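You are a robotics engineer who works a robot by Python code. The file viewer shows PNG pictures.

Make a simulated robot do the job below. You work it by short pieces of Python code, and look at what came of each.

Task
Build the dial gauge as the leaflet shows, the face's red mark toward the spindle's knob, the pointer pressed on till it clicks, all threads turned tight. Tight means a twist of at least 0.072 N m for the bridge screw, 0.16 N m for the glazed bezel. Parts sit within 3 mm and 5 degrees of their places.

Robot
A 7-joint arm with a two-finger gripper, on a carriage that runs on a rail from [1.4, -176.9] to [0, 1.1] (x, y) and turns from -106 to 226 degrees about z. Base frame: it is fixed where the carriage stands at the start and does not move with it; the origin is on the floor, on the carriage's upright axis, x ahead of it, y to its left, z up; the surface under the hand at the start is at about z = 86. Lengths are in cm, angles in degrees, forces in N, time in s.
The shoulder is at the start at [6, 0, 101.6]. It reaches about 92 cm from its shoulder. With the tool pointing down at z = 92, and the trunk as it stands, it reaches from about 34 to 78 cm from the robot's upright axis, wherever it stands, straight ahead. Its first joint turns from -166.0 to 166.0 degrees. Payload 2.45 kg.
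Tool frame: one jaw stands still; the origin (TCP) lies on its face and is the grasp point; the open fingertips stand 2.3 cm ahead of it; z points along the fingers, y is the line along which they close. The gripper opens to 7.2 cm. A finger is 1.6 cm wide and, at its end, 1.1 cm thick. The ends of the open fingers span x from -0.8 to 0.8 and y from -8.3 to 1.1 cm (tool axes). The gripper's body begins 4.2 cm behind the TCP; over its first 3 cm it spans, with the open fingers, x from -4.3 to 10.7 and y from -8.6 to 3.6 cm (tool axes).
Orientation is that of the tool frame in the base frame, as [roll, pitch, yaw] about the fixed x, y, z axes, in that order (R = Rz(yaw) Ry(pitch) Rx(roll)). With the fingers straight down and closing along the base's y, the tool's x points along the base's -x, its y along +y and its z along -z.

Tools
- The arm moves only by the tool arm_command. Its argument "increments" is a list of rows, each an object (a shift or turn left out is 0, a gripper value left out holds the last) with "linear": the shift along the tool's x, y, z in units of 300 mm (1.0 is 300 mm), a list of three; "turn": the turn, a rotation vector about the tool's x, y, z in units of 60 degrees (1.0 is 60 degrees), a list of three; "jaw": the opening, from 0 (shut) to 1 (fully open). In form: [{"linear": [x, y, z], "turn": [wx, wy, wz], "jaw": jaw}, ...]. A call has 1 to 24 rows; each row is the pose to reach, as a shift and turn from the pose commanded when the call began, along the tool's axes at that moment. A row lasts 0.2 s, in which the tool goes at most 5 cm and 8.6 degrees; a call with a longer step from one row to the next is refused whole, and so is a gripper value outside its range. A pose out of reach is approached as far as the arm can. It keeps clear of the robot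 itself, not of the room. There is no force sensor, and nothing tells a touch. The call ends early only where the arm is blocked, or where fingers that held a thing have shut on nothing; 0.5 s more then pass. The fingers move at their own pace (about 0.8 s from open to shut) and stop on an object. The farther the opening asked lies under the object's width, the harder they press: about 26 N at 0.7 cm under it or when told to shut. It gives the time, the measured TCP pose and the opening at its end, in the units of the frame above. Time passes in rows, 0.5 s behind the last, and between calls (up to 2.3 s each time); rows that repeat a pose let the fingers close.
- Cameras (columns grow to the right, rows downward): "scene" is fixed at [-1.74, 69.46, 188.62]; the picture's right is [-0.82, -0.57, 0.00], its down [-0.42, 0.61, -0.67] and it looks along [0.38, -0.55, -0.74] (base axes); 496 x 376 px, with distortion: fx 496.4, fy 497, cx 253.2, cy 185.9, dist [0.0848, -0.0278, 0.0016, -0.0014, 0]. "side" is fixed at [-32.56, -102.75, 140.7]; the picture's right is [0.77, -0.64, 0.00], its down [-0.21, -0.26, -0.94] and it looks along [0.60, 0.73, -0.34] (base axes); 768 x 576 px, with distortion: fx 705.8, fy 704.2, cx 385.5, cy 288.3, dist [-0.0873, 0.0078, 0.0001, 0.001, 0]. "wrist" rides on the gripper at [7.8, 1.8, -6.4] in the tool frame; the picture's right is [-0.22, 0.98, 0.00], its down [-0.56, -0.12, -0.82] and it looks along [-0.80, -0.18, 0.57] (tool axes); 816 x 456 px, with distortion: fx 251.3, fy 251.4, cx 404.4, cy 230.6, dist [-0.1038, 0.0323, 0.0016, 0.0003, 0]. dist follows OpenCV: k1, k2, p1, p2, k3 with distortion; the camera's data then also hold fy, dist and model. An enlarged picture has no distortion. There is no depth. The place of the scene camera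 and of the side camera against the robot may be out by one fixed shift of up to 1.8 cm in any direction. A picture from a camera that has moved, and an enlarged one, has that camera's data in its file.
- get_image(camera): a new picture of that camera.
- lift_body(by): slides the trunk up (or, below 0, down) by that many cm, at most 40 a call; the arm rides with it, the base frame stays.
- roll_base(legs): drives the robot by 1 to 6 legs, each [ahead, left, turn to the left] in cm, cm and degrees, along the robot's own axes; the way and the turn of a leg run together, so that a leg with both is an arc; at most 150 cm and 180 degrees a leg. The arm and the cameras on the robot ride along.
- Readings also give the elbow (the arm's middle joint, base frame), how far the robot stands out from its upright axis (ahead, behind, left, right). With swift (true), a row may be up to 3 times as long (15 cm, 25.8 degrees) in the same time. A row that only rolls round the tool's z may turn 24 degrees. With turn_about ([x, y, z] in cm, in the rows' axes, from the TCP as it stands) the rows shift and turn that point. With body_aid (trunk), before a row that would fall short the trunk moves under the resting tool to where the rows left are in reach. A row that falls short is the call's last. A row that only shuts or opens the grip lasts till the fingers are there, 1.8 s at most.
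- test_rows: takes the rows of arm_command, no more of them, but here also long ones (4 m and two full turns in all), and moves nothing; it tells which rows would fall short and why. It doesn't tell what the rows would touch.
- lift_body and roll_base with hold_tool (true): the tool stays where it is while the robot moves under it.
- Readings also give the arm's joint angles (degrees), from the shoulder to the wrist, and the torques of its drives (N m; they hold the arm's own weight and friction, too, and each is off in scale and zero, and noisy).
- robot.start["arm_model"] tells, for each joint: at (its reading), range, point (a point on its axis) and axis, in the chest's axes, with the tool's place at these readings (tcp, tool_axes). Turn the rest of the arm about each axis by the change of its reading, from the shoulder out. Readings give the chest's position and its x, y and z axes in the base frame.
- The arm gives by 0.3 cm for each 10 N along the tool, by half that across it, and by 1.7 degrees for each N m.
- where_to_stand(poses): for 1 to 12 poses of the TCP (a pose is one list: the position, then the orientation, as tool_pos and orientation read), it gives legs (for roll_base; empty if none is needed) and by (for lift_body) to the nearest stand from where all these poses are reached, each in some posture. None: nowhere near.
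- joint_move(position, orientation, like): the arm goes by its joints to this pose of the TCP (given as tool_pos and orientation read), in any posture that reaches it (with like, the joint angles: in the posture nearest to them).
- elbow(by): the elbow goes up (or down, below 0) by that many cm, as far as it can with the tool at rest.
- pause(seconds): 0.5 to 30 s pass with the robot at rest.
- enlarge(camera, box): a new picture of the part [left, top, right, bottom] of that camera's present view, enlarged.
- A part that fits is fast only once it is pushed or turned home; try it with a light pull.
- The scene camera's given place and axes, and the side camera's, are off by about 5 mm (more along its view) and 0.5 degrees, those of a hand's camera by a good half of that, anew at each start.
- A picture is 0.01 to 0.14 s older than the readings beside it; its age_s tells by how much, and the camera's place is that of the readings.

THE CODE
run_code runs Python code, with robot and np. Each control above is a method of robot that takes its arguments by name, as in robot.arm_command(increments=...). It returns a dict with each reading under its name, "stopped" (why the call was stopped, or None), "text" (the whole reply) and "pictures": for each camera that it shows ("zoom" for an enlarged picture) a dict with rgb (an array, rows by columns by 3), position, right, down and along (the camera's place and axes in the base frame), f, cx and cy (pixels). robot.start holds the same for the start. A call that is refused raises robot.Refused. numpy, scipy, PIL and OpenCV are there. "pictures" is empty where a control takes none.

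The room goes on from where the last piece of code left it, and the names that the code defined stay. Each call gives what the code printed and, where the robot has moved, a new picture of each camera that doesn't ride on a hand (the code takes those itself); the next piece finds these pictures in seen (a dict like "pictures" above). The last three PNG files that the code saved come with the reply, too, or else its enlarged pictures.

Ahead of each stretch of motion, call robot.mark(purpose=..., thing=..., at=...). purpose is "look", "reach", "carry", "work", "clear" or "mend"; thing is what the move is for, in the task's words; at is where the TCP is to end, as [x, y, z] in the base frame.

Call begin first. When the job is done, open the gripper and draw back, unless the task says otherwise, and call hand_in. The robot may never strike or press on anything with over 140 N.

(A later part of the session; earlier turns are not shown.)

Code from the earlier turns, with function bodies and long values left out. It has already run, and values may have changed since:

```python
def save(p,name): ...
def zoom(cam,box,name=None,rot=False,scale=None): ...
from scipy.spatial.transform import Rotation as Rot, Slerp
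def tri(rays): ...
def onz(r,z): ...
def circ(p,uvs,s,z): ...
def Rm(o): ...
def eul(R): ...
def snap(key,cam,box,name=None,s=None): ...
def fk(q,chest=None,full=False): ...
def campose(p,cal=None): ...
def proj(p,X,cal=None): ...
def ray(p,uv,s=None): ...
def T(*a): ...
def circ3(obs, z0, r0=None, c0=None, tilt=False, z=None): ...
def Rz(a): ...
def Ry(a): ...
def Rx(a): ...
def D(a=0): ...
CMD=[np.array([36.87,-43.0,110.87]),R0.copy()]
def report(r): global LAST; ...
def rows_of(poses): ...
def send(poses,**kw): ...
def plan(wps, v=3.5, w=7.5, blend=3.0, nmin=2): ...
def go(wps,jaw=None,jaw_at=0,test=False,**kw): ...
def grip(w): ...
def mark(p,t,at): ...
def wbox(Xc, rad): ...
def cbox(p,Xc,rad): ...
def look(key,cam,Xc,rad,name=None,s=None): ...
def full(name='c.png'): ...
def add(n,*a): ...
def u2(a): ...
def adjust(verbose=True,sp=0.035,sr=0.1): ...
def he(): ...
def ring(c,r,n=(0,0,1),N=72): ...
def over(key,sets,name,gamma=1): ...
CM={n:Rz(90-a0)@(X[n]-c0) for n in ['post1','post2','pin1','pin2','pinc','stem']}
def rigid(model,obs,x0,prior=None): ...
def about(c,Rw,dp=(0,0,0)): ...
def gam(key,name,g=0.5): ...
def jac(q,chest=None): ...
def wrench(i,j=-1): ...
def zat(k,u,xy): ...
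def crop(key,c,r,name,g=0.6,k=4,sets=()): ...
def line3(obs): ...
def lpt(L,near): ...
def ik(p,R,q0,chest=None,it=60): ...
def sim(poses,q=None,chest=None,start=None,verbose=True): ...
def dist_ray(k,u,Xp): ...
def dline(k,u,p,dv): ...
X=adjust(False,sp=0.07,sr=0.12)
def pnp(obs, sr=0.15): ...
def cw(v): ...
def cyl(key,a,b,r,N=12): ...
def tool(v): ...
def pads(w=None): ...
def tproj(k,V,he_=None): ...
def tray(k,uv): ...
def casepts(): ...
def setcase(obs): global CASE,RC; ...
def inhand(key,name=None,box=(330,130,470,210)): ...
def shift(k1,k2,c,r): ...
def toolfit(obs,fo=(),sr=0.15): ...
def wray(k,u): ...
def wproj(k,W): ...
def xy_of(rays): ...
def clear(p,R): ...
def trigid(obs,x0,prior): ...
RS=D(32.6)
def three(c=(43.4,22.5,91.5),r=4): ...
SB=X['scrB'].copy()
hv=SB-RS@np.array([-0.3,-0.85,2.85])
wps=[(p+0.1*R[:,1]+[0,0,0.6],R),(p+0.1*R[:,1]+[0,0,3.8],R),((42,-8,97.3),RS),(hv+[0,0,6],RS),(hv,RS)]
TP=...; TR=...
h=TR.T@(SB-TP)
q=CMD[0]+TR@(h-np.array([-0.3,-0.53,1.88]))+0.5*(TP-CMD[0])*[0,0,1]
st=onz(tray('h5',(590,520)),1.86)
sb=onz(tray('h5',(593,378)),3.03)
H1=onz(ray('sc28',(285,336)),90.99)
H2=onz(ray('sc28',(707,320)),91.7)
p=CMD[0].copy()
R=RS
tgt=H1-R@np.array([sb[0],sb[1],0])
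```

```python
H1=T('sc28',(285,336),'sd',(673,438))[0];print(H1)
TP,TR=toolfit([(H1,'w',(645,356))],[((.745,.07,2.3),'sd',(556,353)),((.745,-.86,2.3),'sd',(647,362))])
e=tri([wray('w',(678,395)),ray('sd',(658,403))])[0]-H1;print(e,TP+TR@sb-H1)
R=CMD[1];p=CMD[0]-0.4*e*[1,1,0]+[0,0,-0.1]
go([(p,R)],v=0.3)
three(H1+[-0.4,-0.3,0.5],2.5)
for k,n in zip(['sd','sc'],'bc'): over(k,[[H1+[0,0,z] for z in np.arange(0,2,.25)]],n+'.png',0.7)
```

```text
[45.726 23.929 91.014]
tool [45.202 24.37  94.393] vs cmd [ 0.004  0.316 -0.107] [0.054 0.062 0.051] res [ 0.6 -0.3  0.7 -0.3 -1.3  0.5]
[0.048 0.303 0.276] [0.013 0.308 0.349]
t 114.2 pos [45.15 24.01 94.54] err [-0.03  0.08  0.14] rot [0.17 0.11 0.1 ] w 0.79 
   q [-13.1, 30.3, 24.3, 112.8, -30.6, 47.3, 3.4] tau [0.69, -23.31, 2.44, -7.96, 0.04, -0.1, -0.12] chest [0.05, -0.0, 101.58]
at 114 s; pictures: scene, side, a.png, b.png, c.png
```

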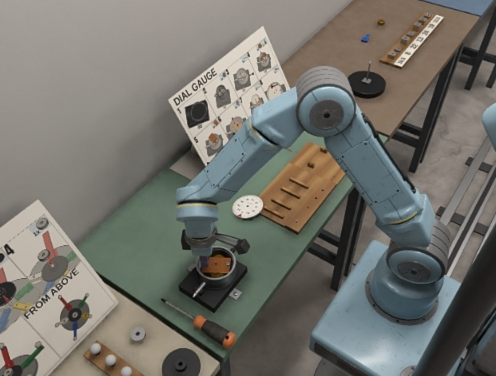

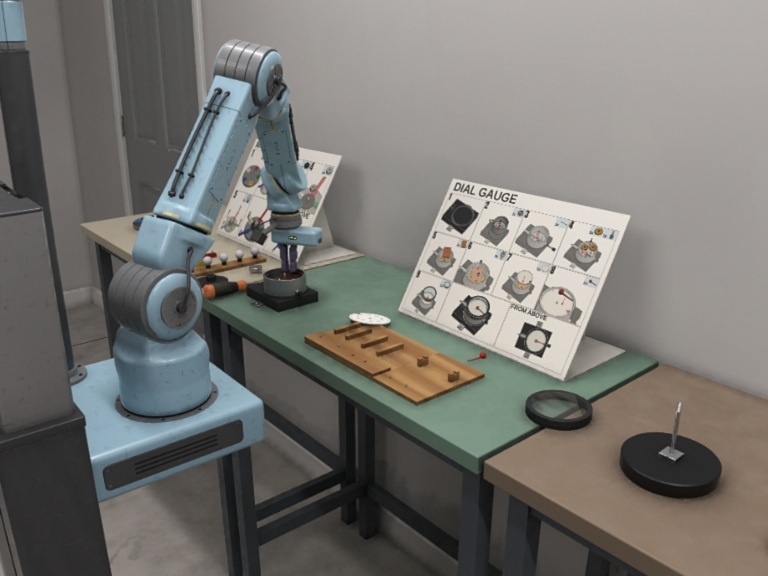

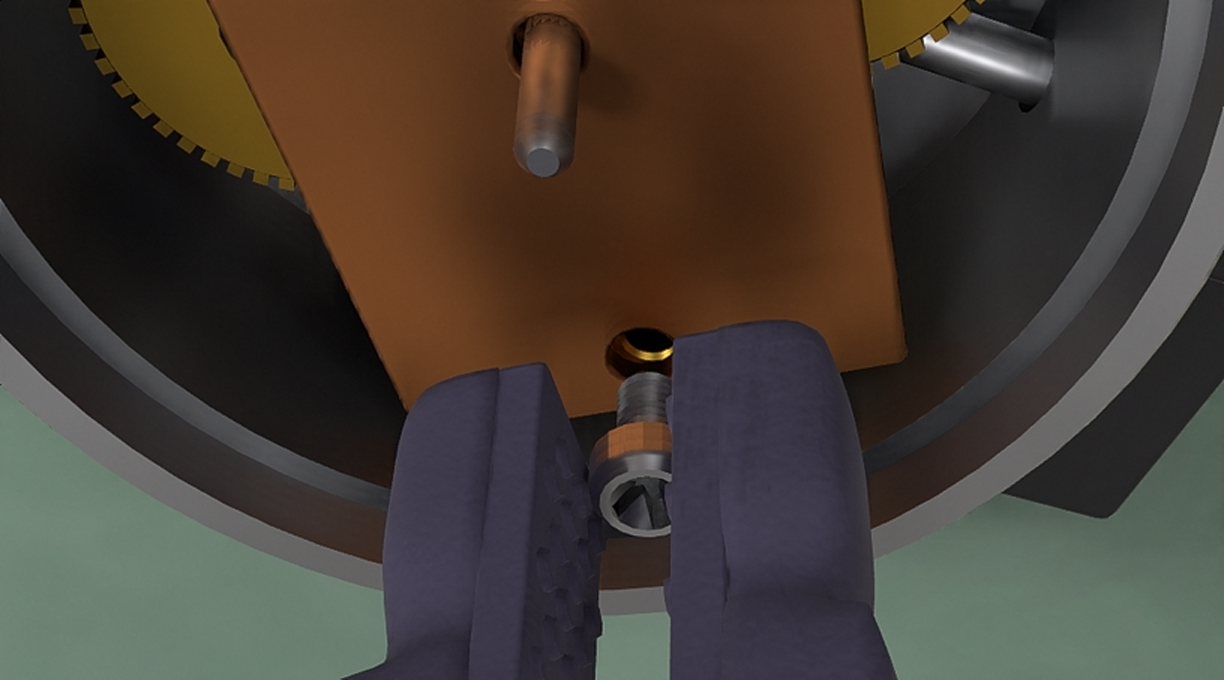

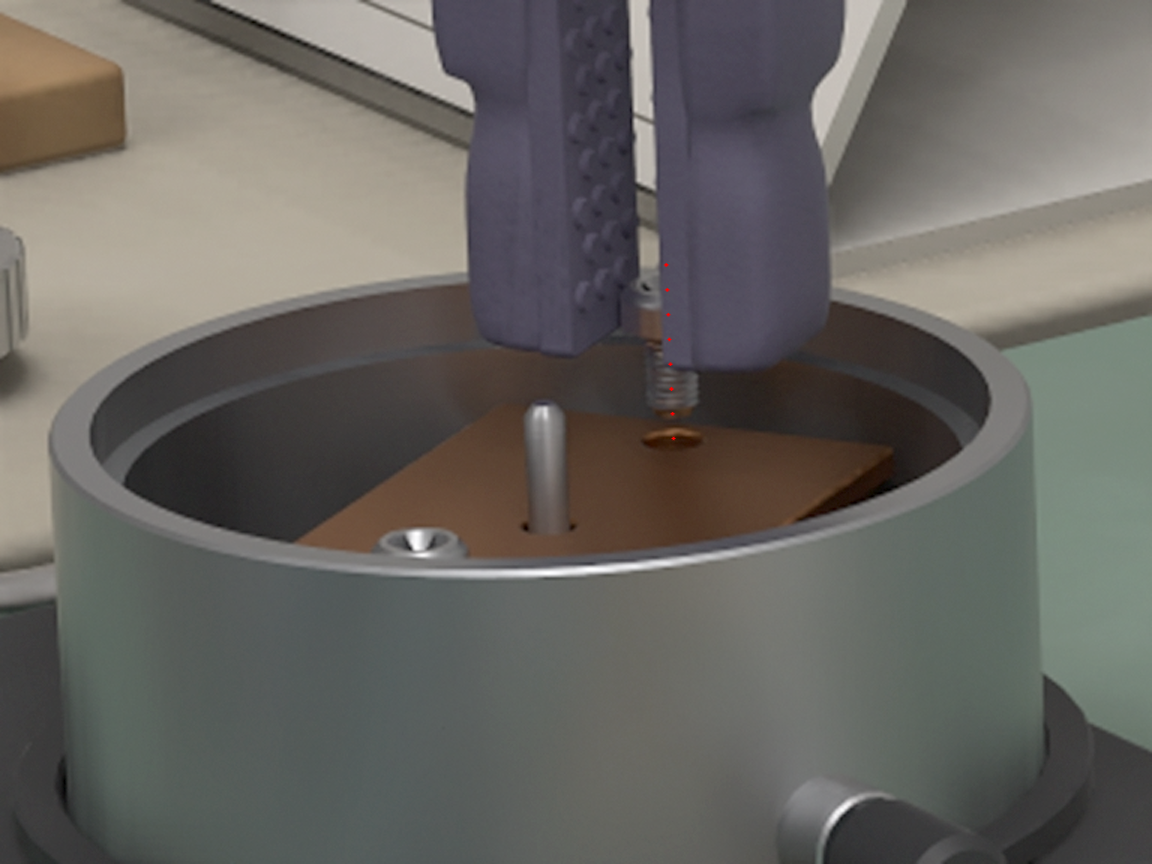

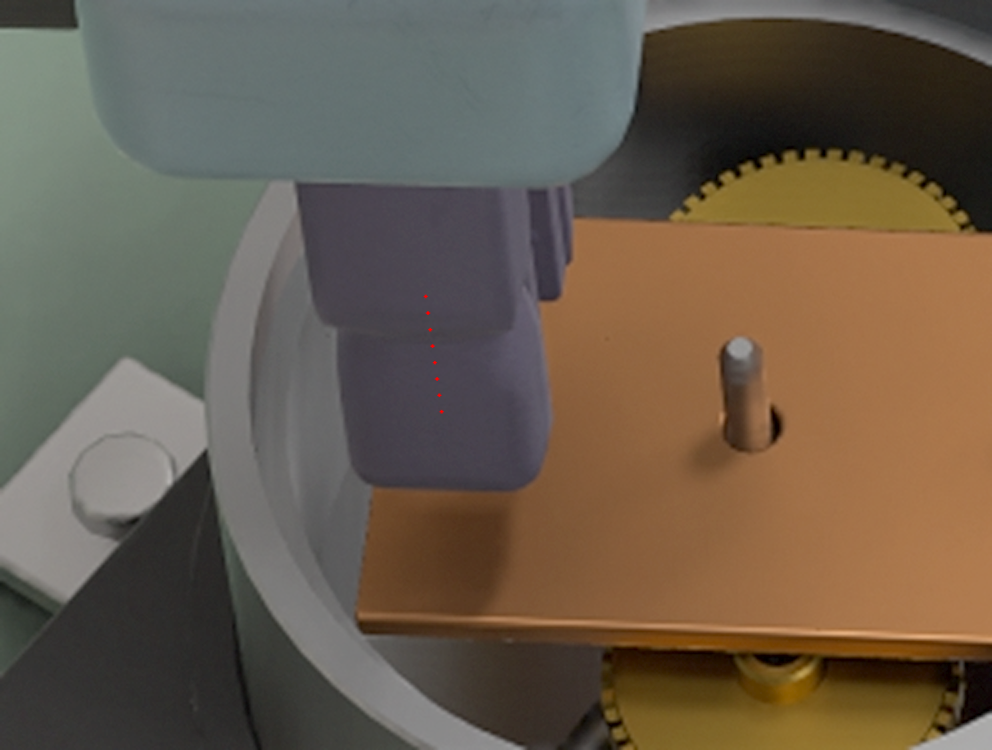

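```python
R=CMD[1];p=CMD[0].copy()
go([(p+[0,0,-0.95],R)],v=0.3)
print(wrench(-2))
three(H1+[-0.4,-0.3,0.5],2.5)
for k,n in zip(['sd','sc'],'bc'): over(k,[[H1+[0,0,z] for z in np.arange(0,2,.25)]],n+'.png',0.7)
```

```text
t 115.3 pos [45.2  23.93 94.11] err [ 0.02 -0.    0.66] rot [ 0.02 -0.22  0.1 ] w 0.79 
   q [-13.5, 30.9, 23.7, 113.0, -30.8, 46.2, 4.2] tau [0.17, -16.8, 2.32, -5.42, 0.15, -0.22, -0.16] chest [0.01, -0.04, 101.61]
[-1.43 -2.93 14.2   0.24 -0.33 -0.04]
at 115 s; pictures: scene, side, a.png, b.png, c.png
```

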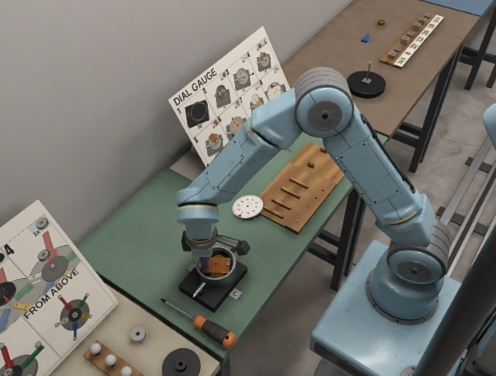

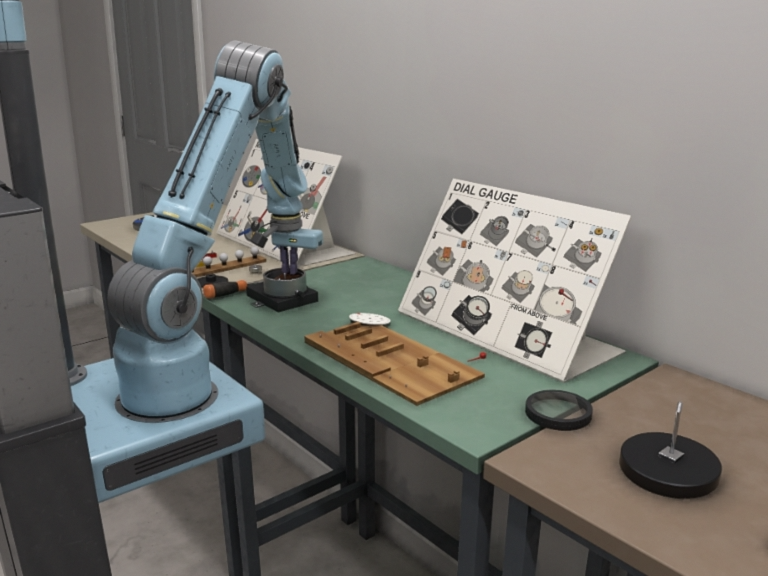

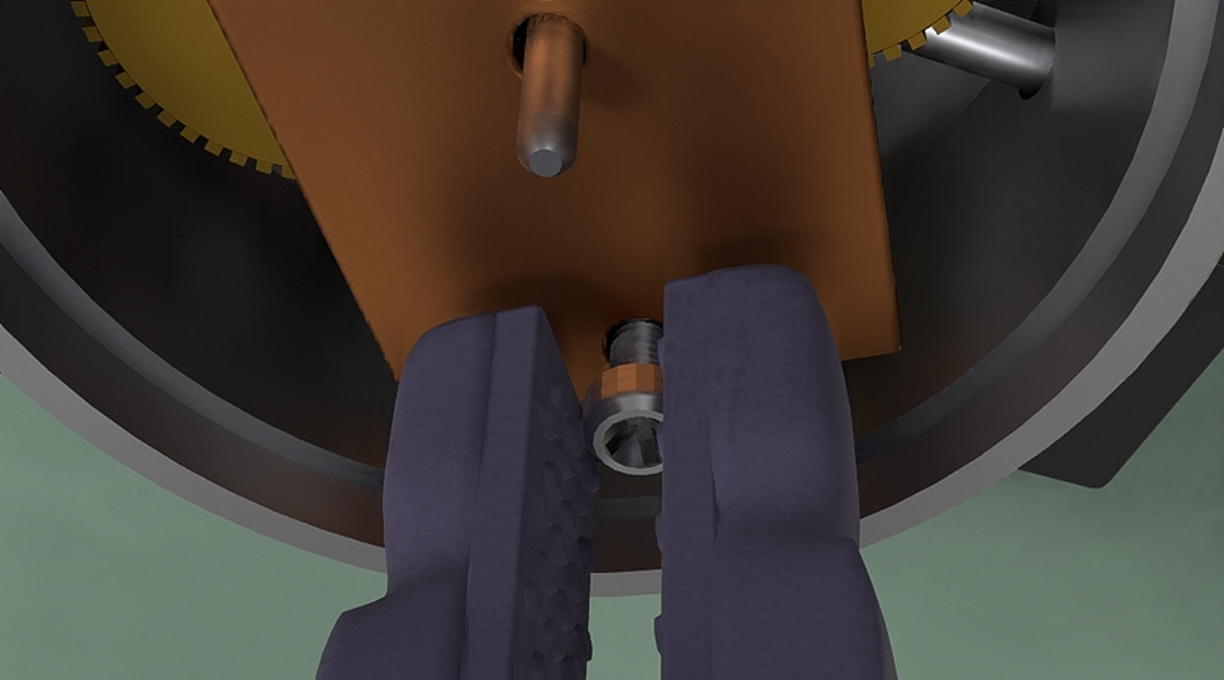

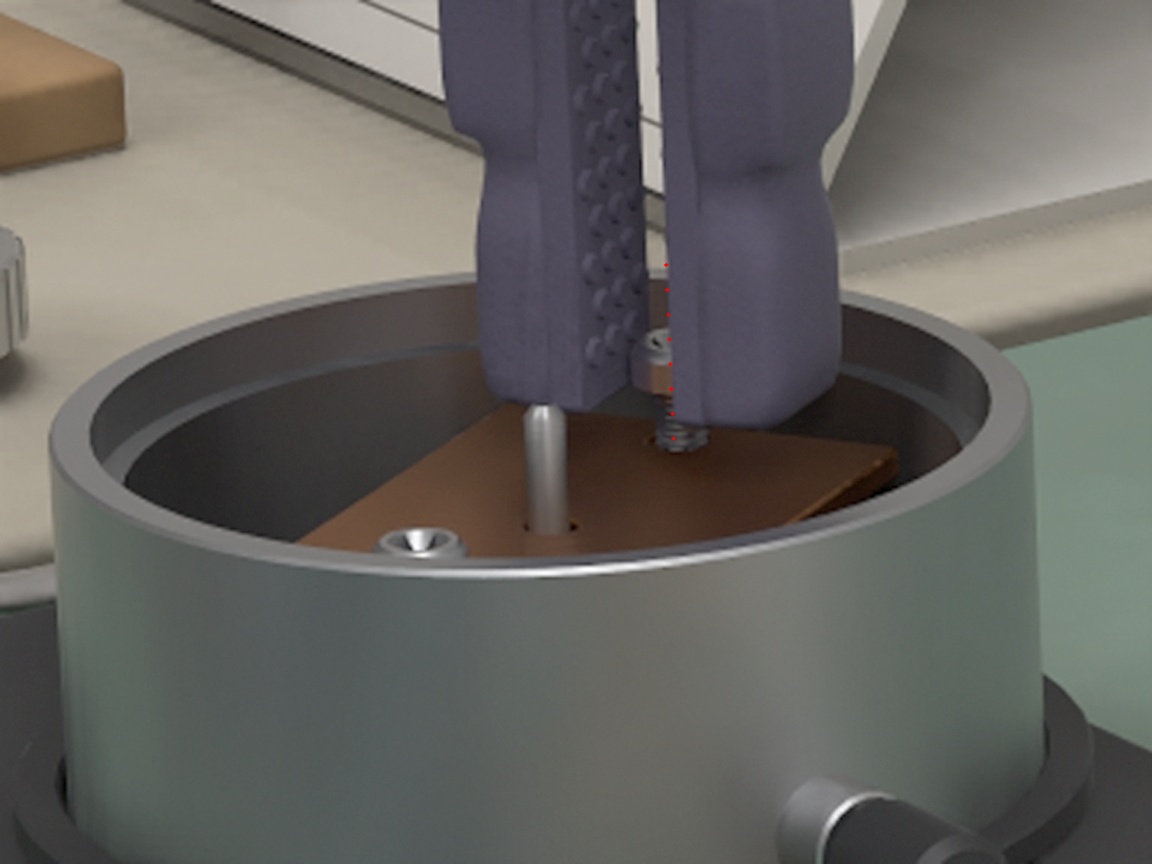

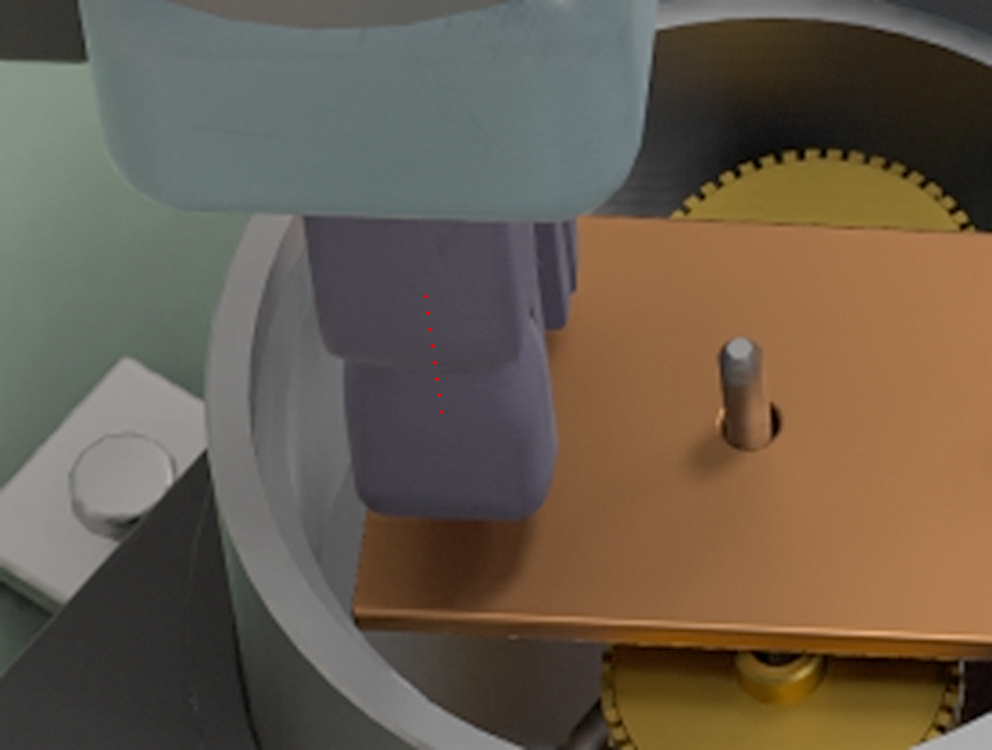

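```python
R=CMD[1];p=CMD[0].copy();s_=R@np.array([0,0.08,0])
send([[p+0.5*s_+[0,0,0.4],R],[p+s_+[0,0,0.55],R],[p+s_+[0,0,0.4],R],[p+s_+[0,0,0.2],R],[p+s_+[0,0,0.0],R]])
print(wrench(-3))
three(H1+[-0.4,-0.3,0.5],2.5)
for k,n in zip(['sd','sc'],'bc'): over(k,[[H1+[0,0,z] for z in np.arange(0,2,.25)]],n+'.png',0.7)
```

```text
t 116.5 pos [45.2  24.02 93.72] err [0.06 0.02 0.27] rot [ 0.05 -0.08  0.1 ] w 0.79 
   q [-13.7, 31.0, 23.6, 113.3, -30.8, 45.7, 4.6] tau [-0.49, -20.22, 1.82, -7.1, 0.02, 0.09, 0.02] chest [0.04, -0.01, 101.59]
[-2.1  -3.05  6.71  0.85 -0.32  0.15]
at 117 s; pictures: scene, side, a.png, b.png, c.png
```

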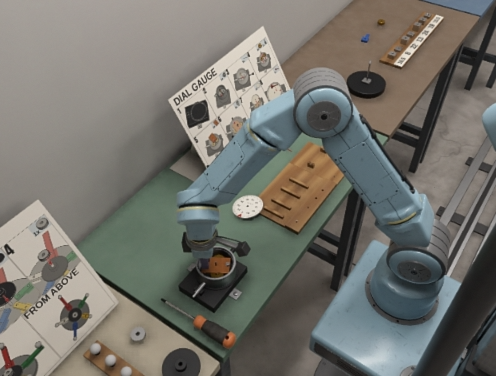

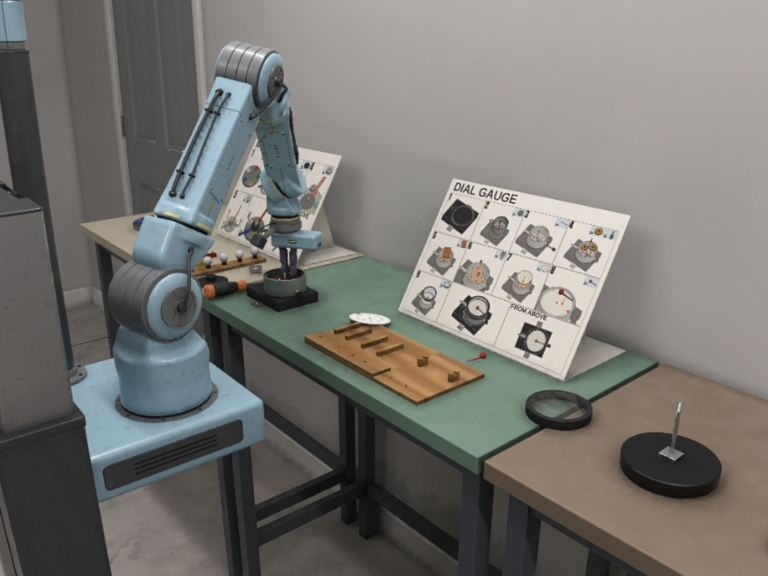

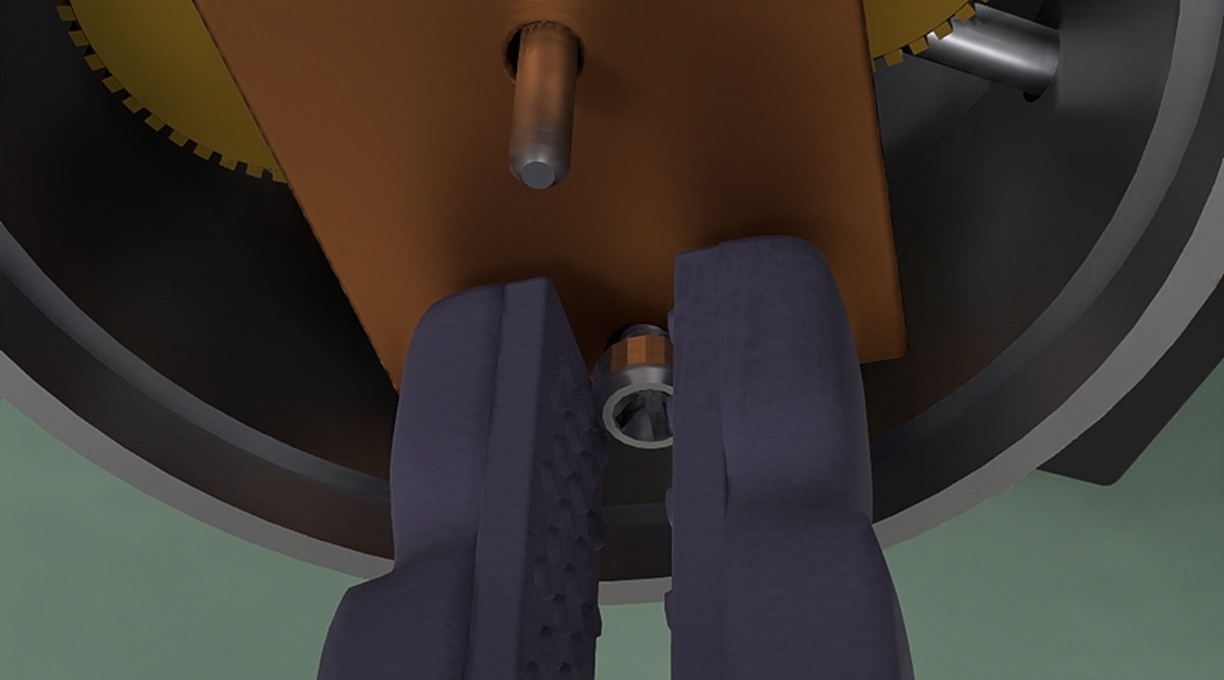

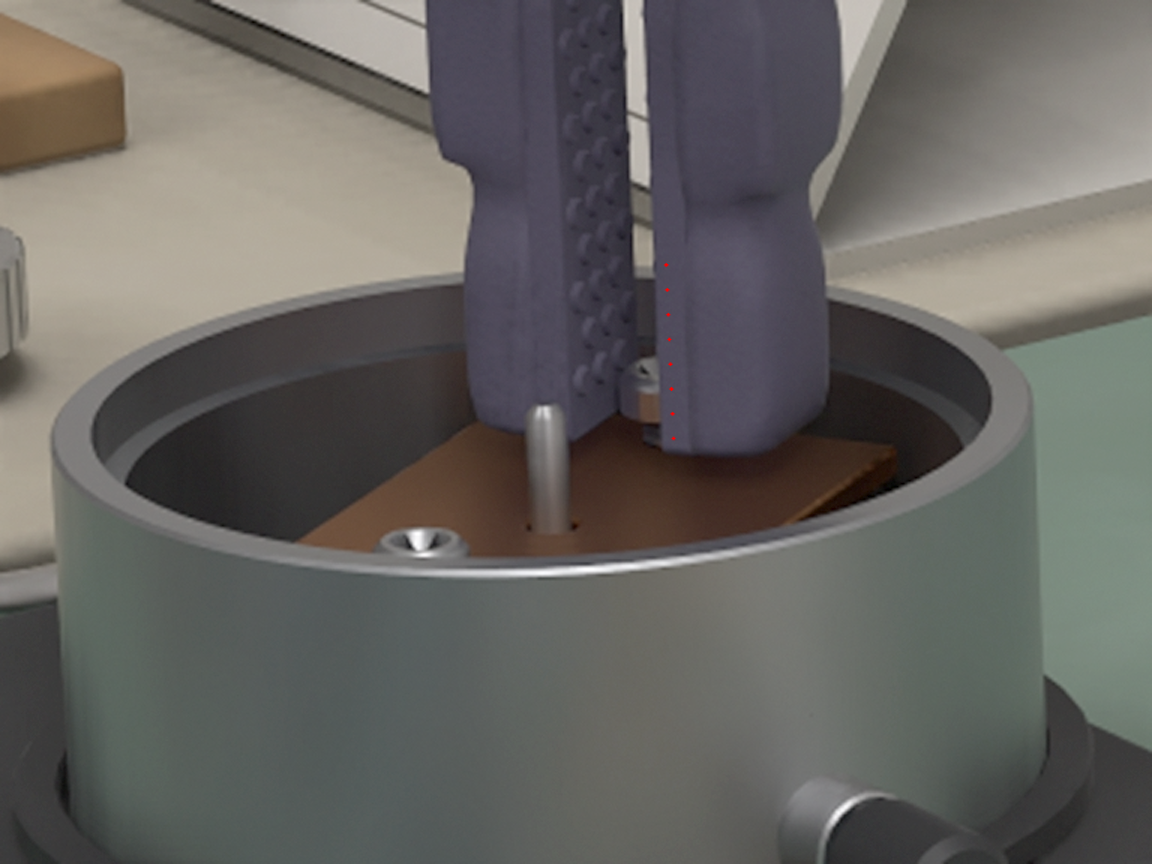

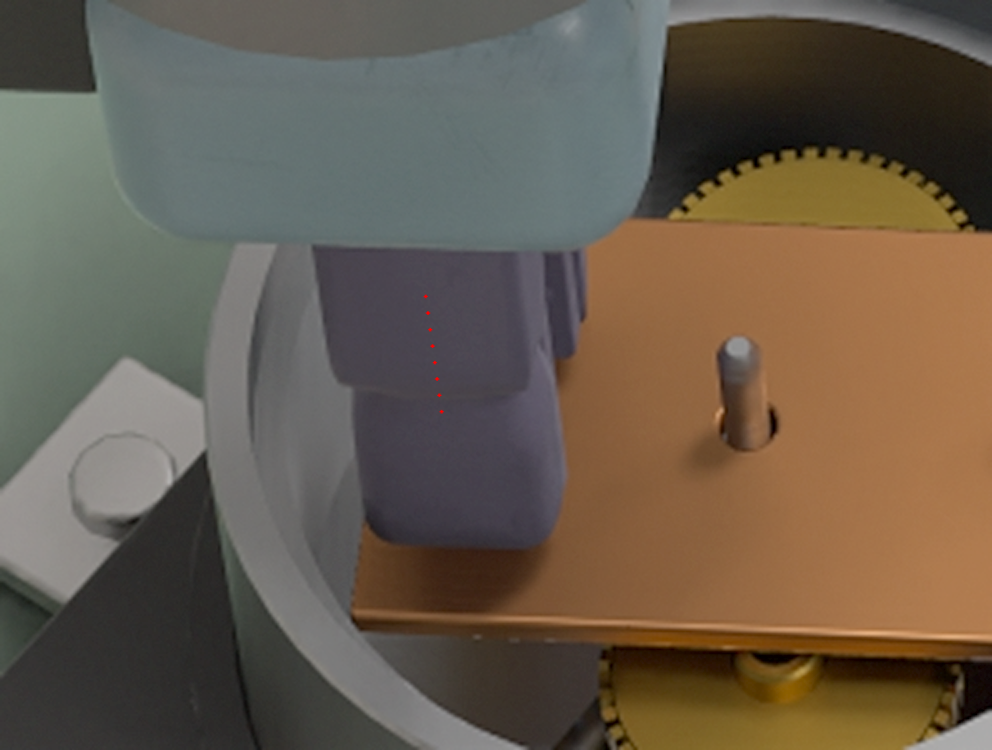

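```python
look('sc29','scene',(40,34.3,87),9,'a.png');look('sd31','side',(37,34.3,87),6.5,'b.png');look('sc30','scene',(49.5,34.3,86.5),2,'c.png')
```

```text
at 117 s; pictures: a.png, b.png, c.png
```

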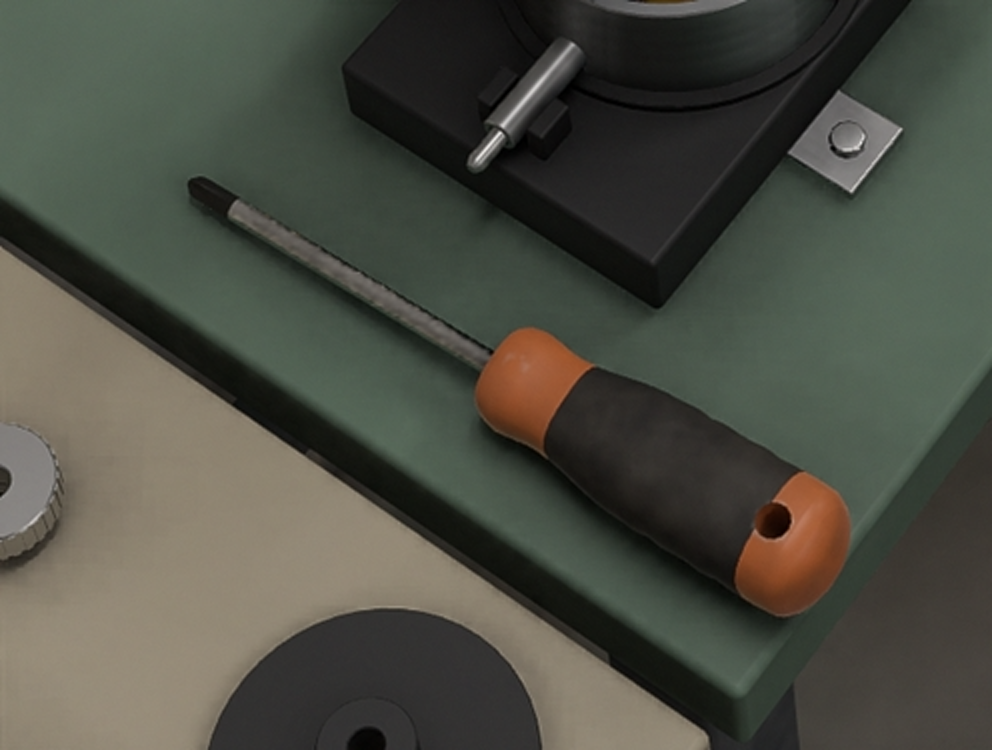

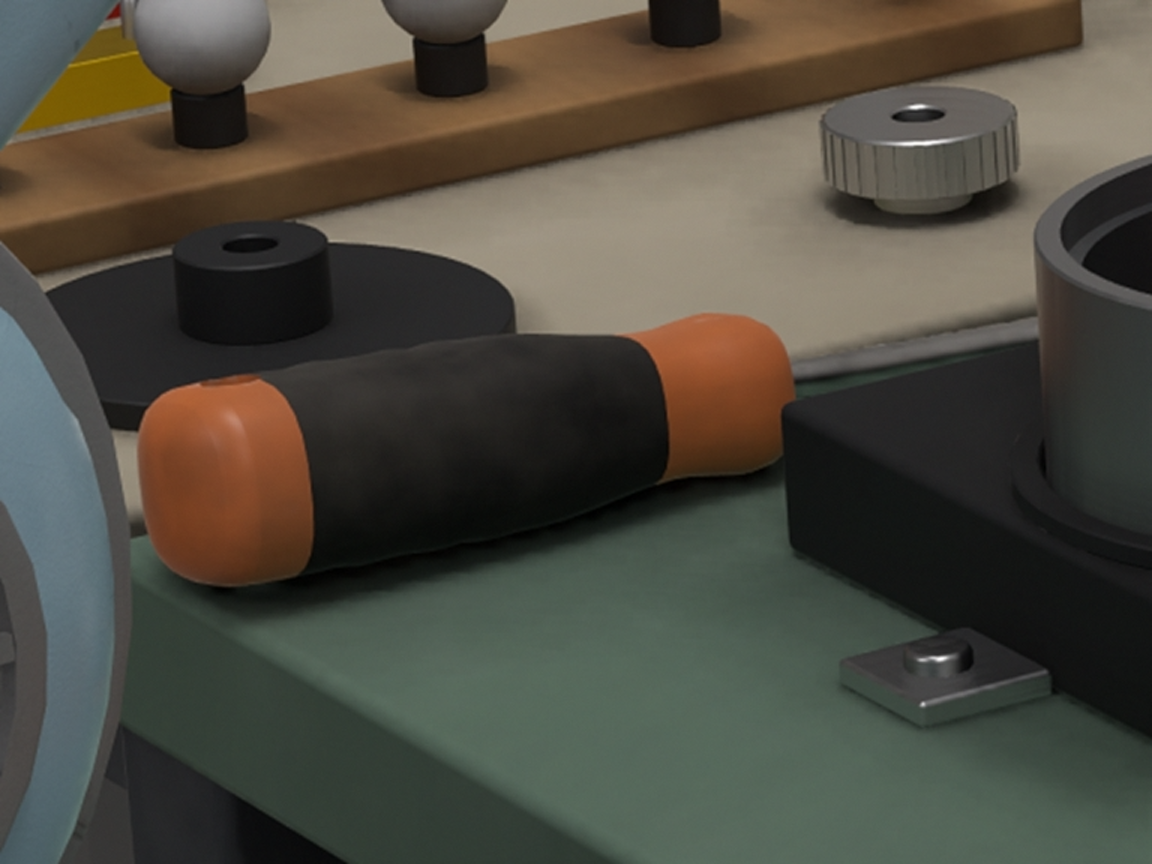

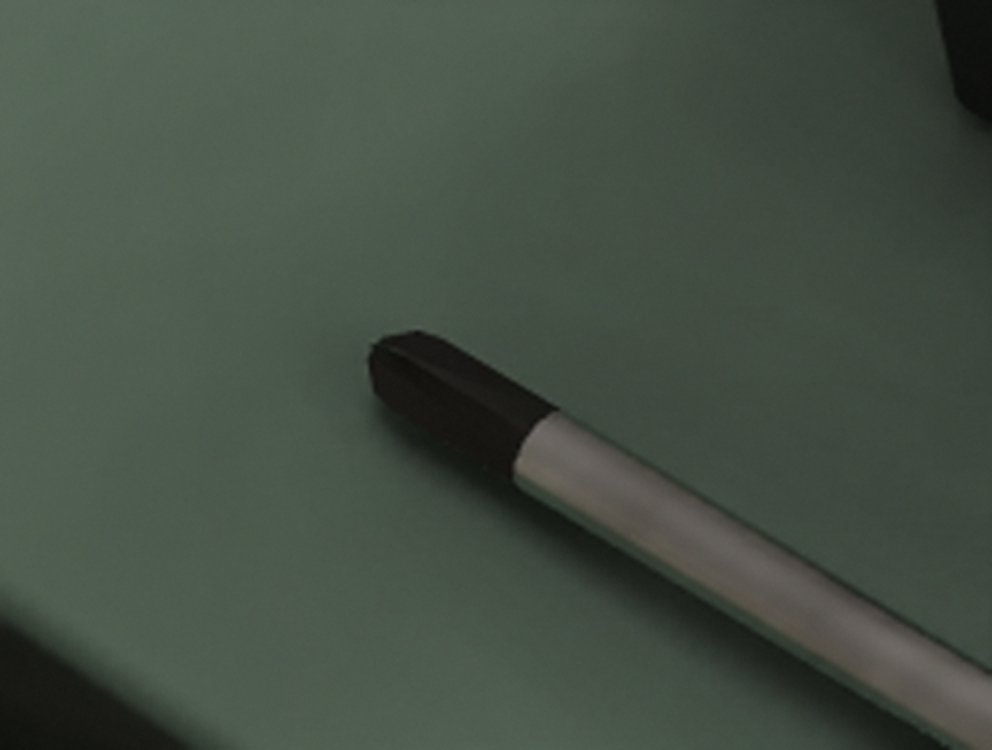

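```python
L=line3([('sc29',[(188,182),(486,360),(770,532)]),('sd31',[(723,394),(226,482)])]);dv=L[2]*np.sign(L[2][0])
print(dv,lpt(L,(50.4,34,86)),lpt(L,(31,34,87)),onz(ray('sc30',(368,347)),86.45),T('sc29',(772,521),'sd31',(230,380)))
tipS=onz(ray('sc30',(368,347)),86.45);rear=lpt(L,(31.5,34,87));dv=(tipS-rear)/np.linalg.norm(tipS-rear);print(dv)
yS=np.cross(dv,[0,0,1]);yS/=np.linalg.norm(yS);RH=np.c_[np.cross(yS,dv),yS,dv];print(RH)
endS=tipS-20.3*dv;gS=endS+2.9*dv+1.66*yS;print(endS,gS)
over('sd31',[[tipS-t*dv for t in np.arange(10.3,20.4,1)],ring(endS+2*dv,1.6,dv,20)],'a.png');over('sc29',[[tipS-t*dv for t in np.arange(.3,20.4,1)],ring(endS+2*dv,1.6,dv,20)],'b.png')
pre=gS-6.5*dv+0.35*yS
p=CMD[0].copy();R=CMD[1]
def mid(Ra,Rb,t): return Slerp([0,1],Rot.from_matrix([Ra,Rb]))(t).as_matrix()
print(Rot.from_matrix(R.T@RH).magnitude()*57.3)
wps=[(p+[0,0,4],R),((42,33,106),mid(R,RH,.3)),((33,37,104),mid(R,RH,.65)),(pre+[-1,0,7],mid(R,RH,.95)),(pre,RH),(gS,RH)]
sim(wps);go(wps,test=True)
```

```text
[ 0.998  0.027 -0.061] [50.406 34.668 86.401] [31.032 34.144 87.584] [50.403 34.684 86.45 ] (array([31.356, 34.463, 89.029]), [0.021, 0.021])
[ 0.998  0.028 -0.058]
[[ 0.058  0.028  0.998]
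 [ 0.002 -1.     0.028]
 [ 0.998  0.    -0.058]]
[30.146 34.119 87.634] [33.086 32.54  87.465]
157.59173216778623
[45.136 24.001 97.45 ] [-12.  27.  25. 111. -30.  52.   0.] elbow [ 27.   6. 136.] wrist [ 45.  24. 116.] 
[ 42  33 106] [-39.  28.  20.  96. -67.  91. -19.] elbow [ 23.  15. 136.] wrist [ 36.  41. 121.] 
[ 33  37 104] [ -64.   32.   14.  111. -100.  105.  -35.] elbow [ 16.  22. 134.] wrist [ 19.  46. 111.] 
[25.609 32.009 94.844] [ -80.   43.    8.  139. -126.  110.  -29.] elbow [ 11.  30. 129.] wrist [ 8. 33. 96.] 
[26.609 32.009 87.844] [ -82.   56.    4.  138. -134.  112.  -23.] elbow [ 11.  35. 121.] wrist [ 8. 31. 89.] 
[33.086 32.54  87.465] [ -76.   56.   -1.  135. -142.  108.  -23.] elbow [ 15.  35. 121.] wrist [15. 32. 89.] 
27 every row is in reach
at 117 s; pictures: scene, side, a.png, b.png
```

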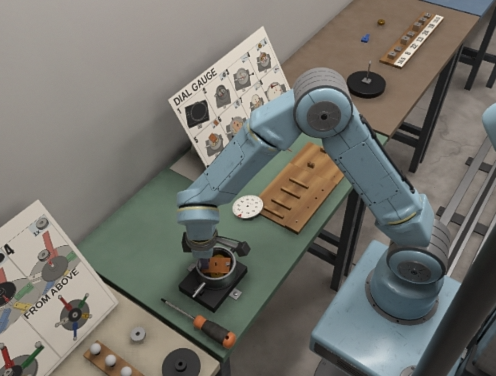

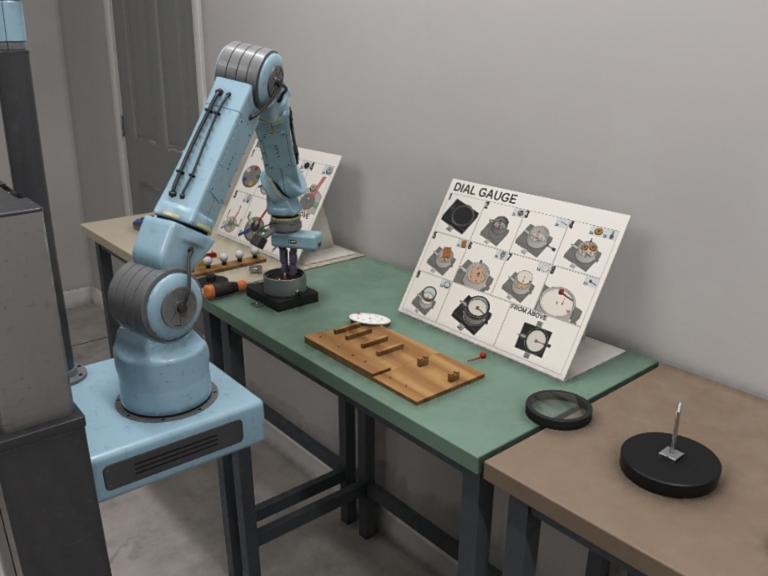

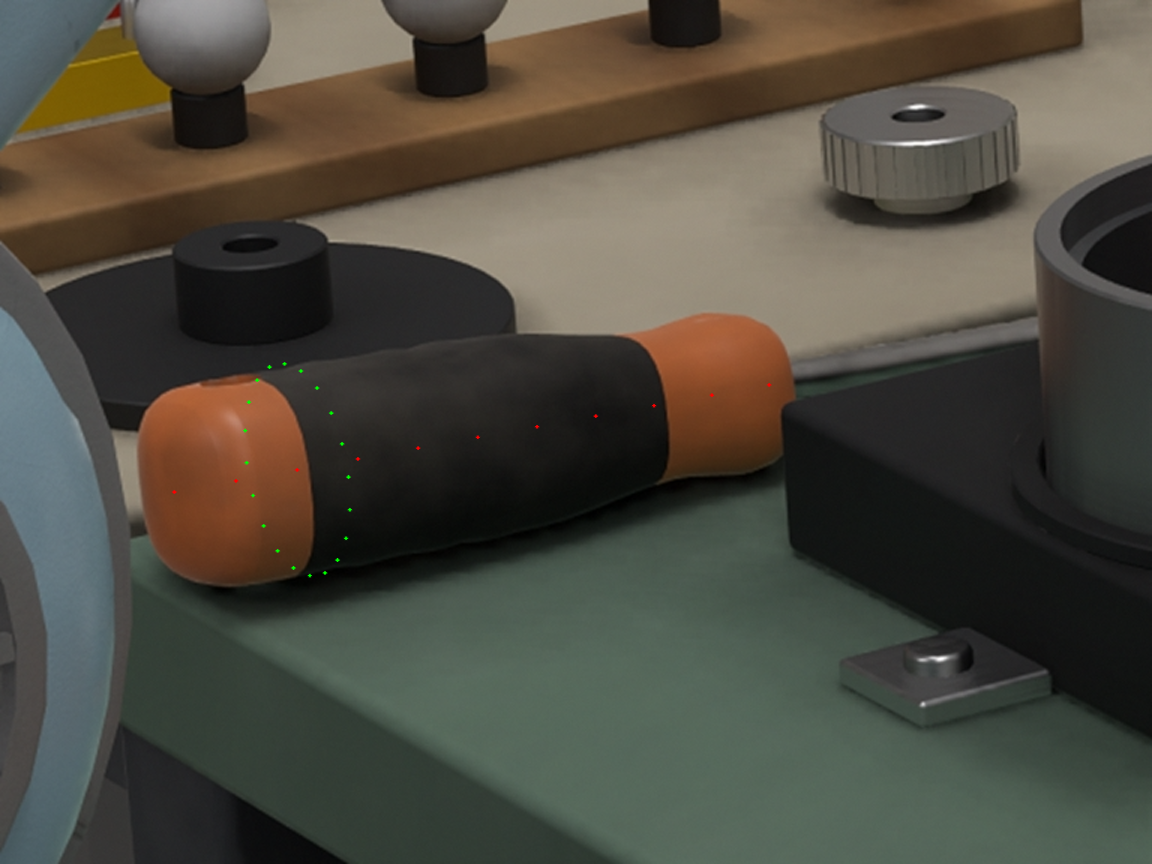

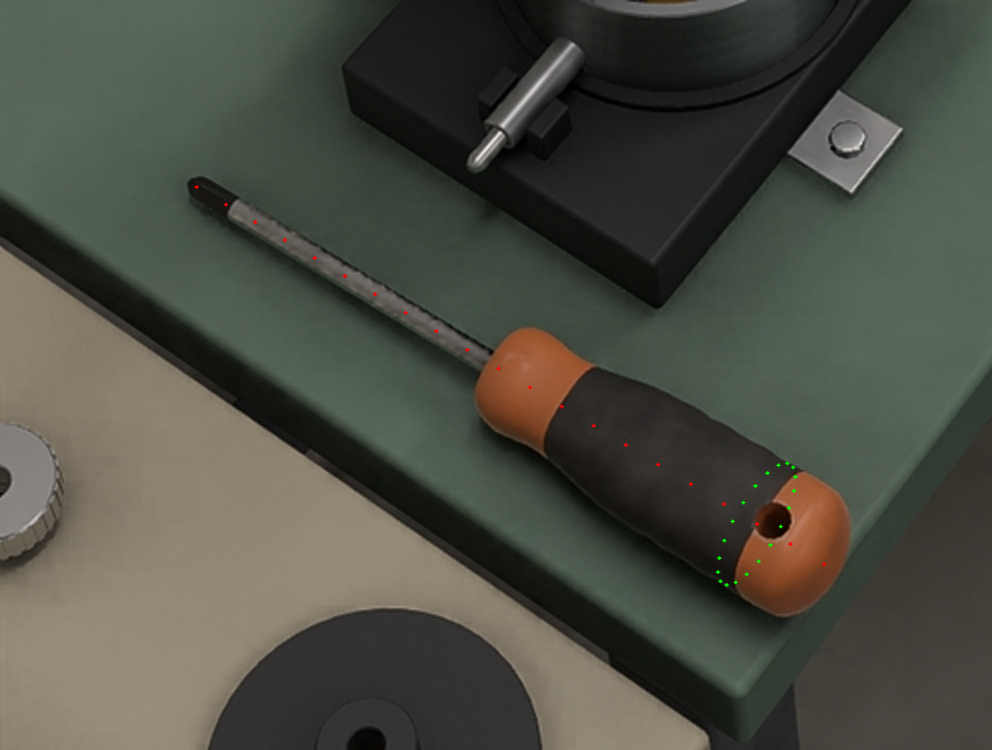

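```python
gS=endS+3.2*dv+1.66*yS
pre=gS-2.0*dv+0.45*yS+[0,0,3.2]
R=CMD[1];p=CMD[0].copy()
mark('clear','bridge screw',p+[0,0,4])
send([[p+[0,0,0.2],R,1.22],[p+[0,0,0.25],R,1.22]])
mark('reach','screwdriver',gS)
wps=[(p+0.1*R[:,1]+[0,0,0.6],R),(p+0.1*R[:,1]+[0,0,4],R),((42,32,105),mid(R,RH,.3)),((34,36,103),mid(R,RH,.65)),(pre+[-1,0,3],mid(R,RH,.95)),(pre,RH)]
print(len(plan(wps,v=4,w=8.5,blend=2)))
go(wps,jaw=4.3,jaw_at=0.3,v=4,w=8.5,blend=2)
full('a.png');look('sd32','side',(35,34.3,89),7.5,'b.png');look('sc31','scene',(37,34.3,88),11,'c.png')
```

```text
t 117.3 pos [45.18 24.05 93.74] err [0.04 0.05 0.04] rot [0.08 0.05 0.1 ] w 1.19 
   q [-13.6, 31.0, 23.7, 113.3, -30.7, 45.8, 4.4] tau [1.29, -24.03, 2.22, -9.15, -0.39, 0.12, -0.11] chest [0.05, 0.01, 101.58]
22
t 122.2 pos [31.58 31.95 90.69] err [ 0.18 -0.09 -0.07] rot [-0.11  0.15 -0.2 ] w 4.28 
   q [-76.8, 50.7, 0.1, 138.6, -139.5, 108.0, -25.7] tau [0.64, -24.25, -0.2, 0.09, 0.33, 1.01, 0.04] chest [0.04, -0.01, 101.58]
at 122 s; pictures: scene, side, a.png, b.png, c.png
```

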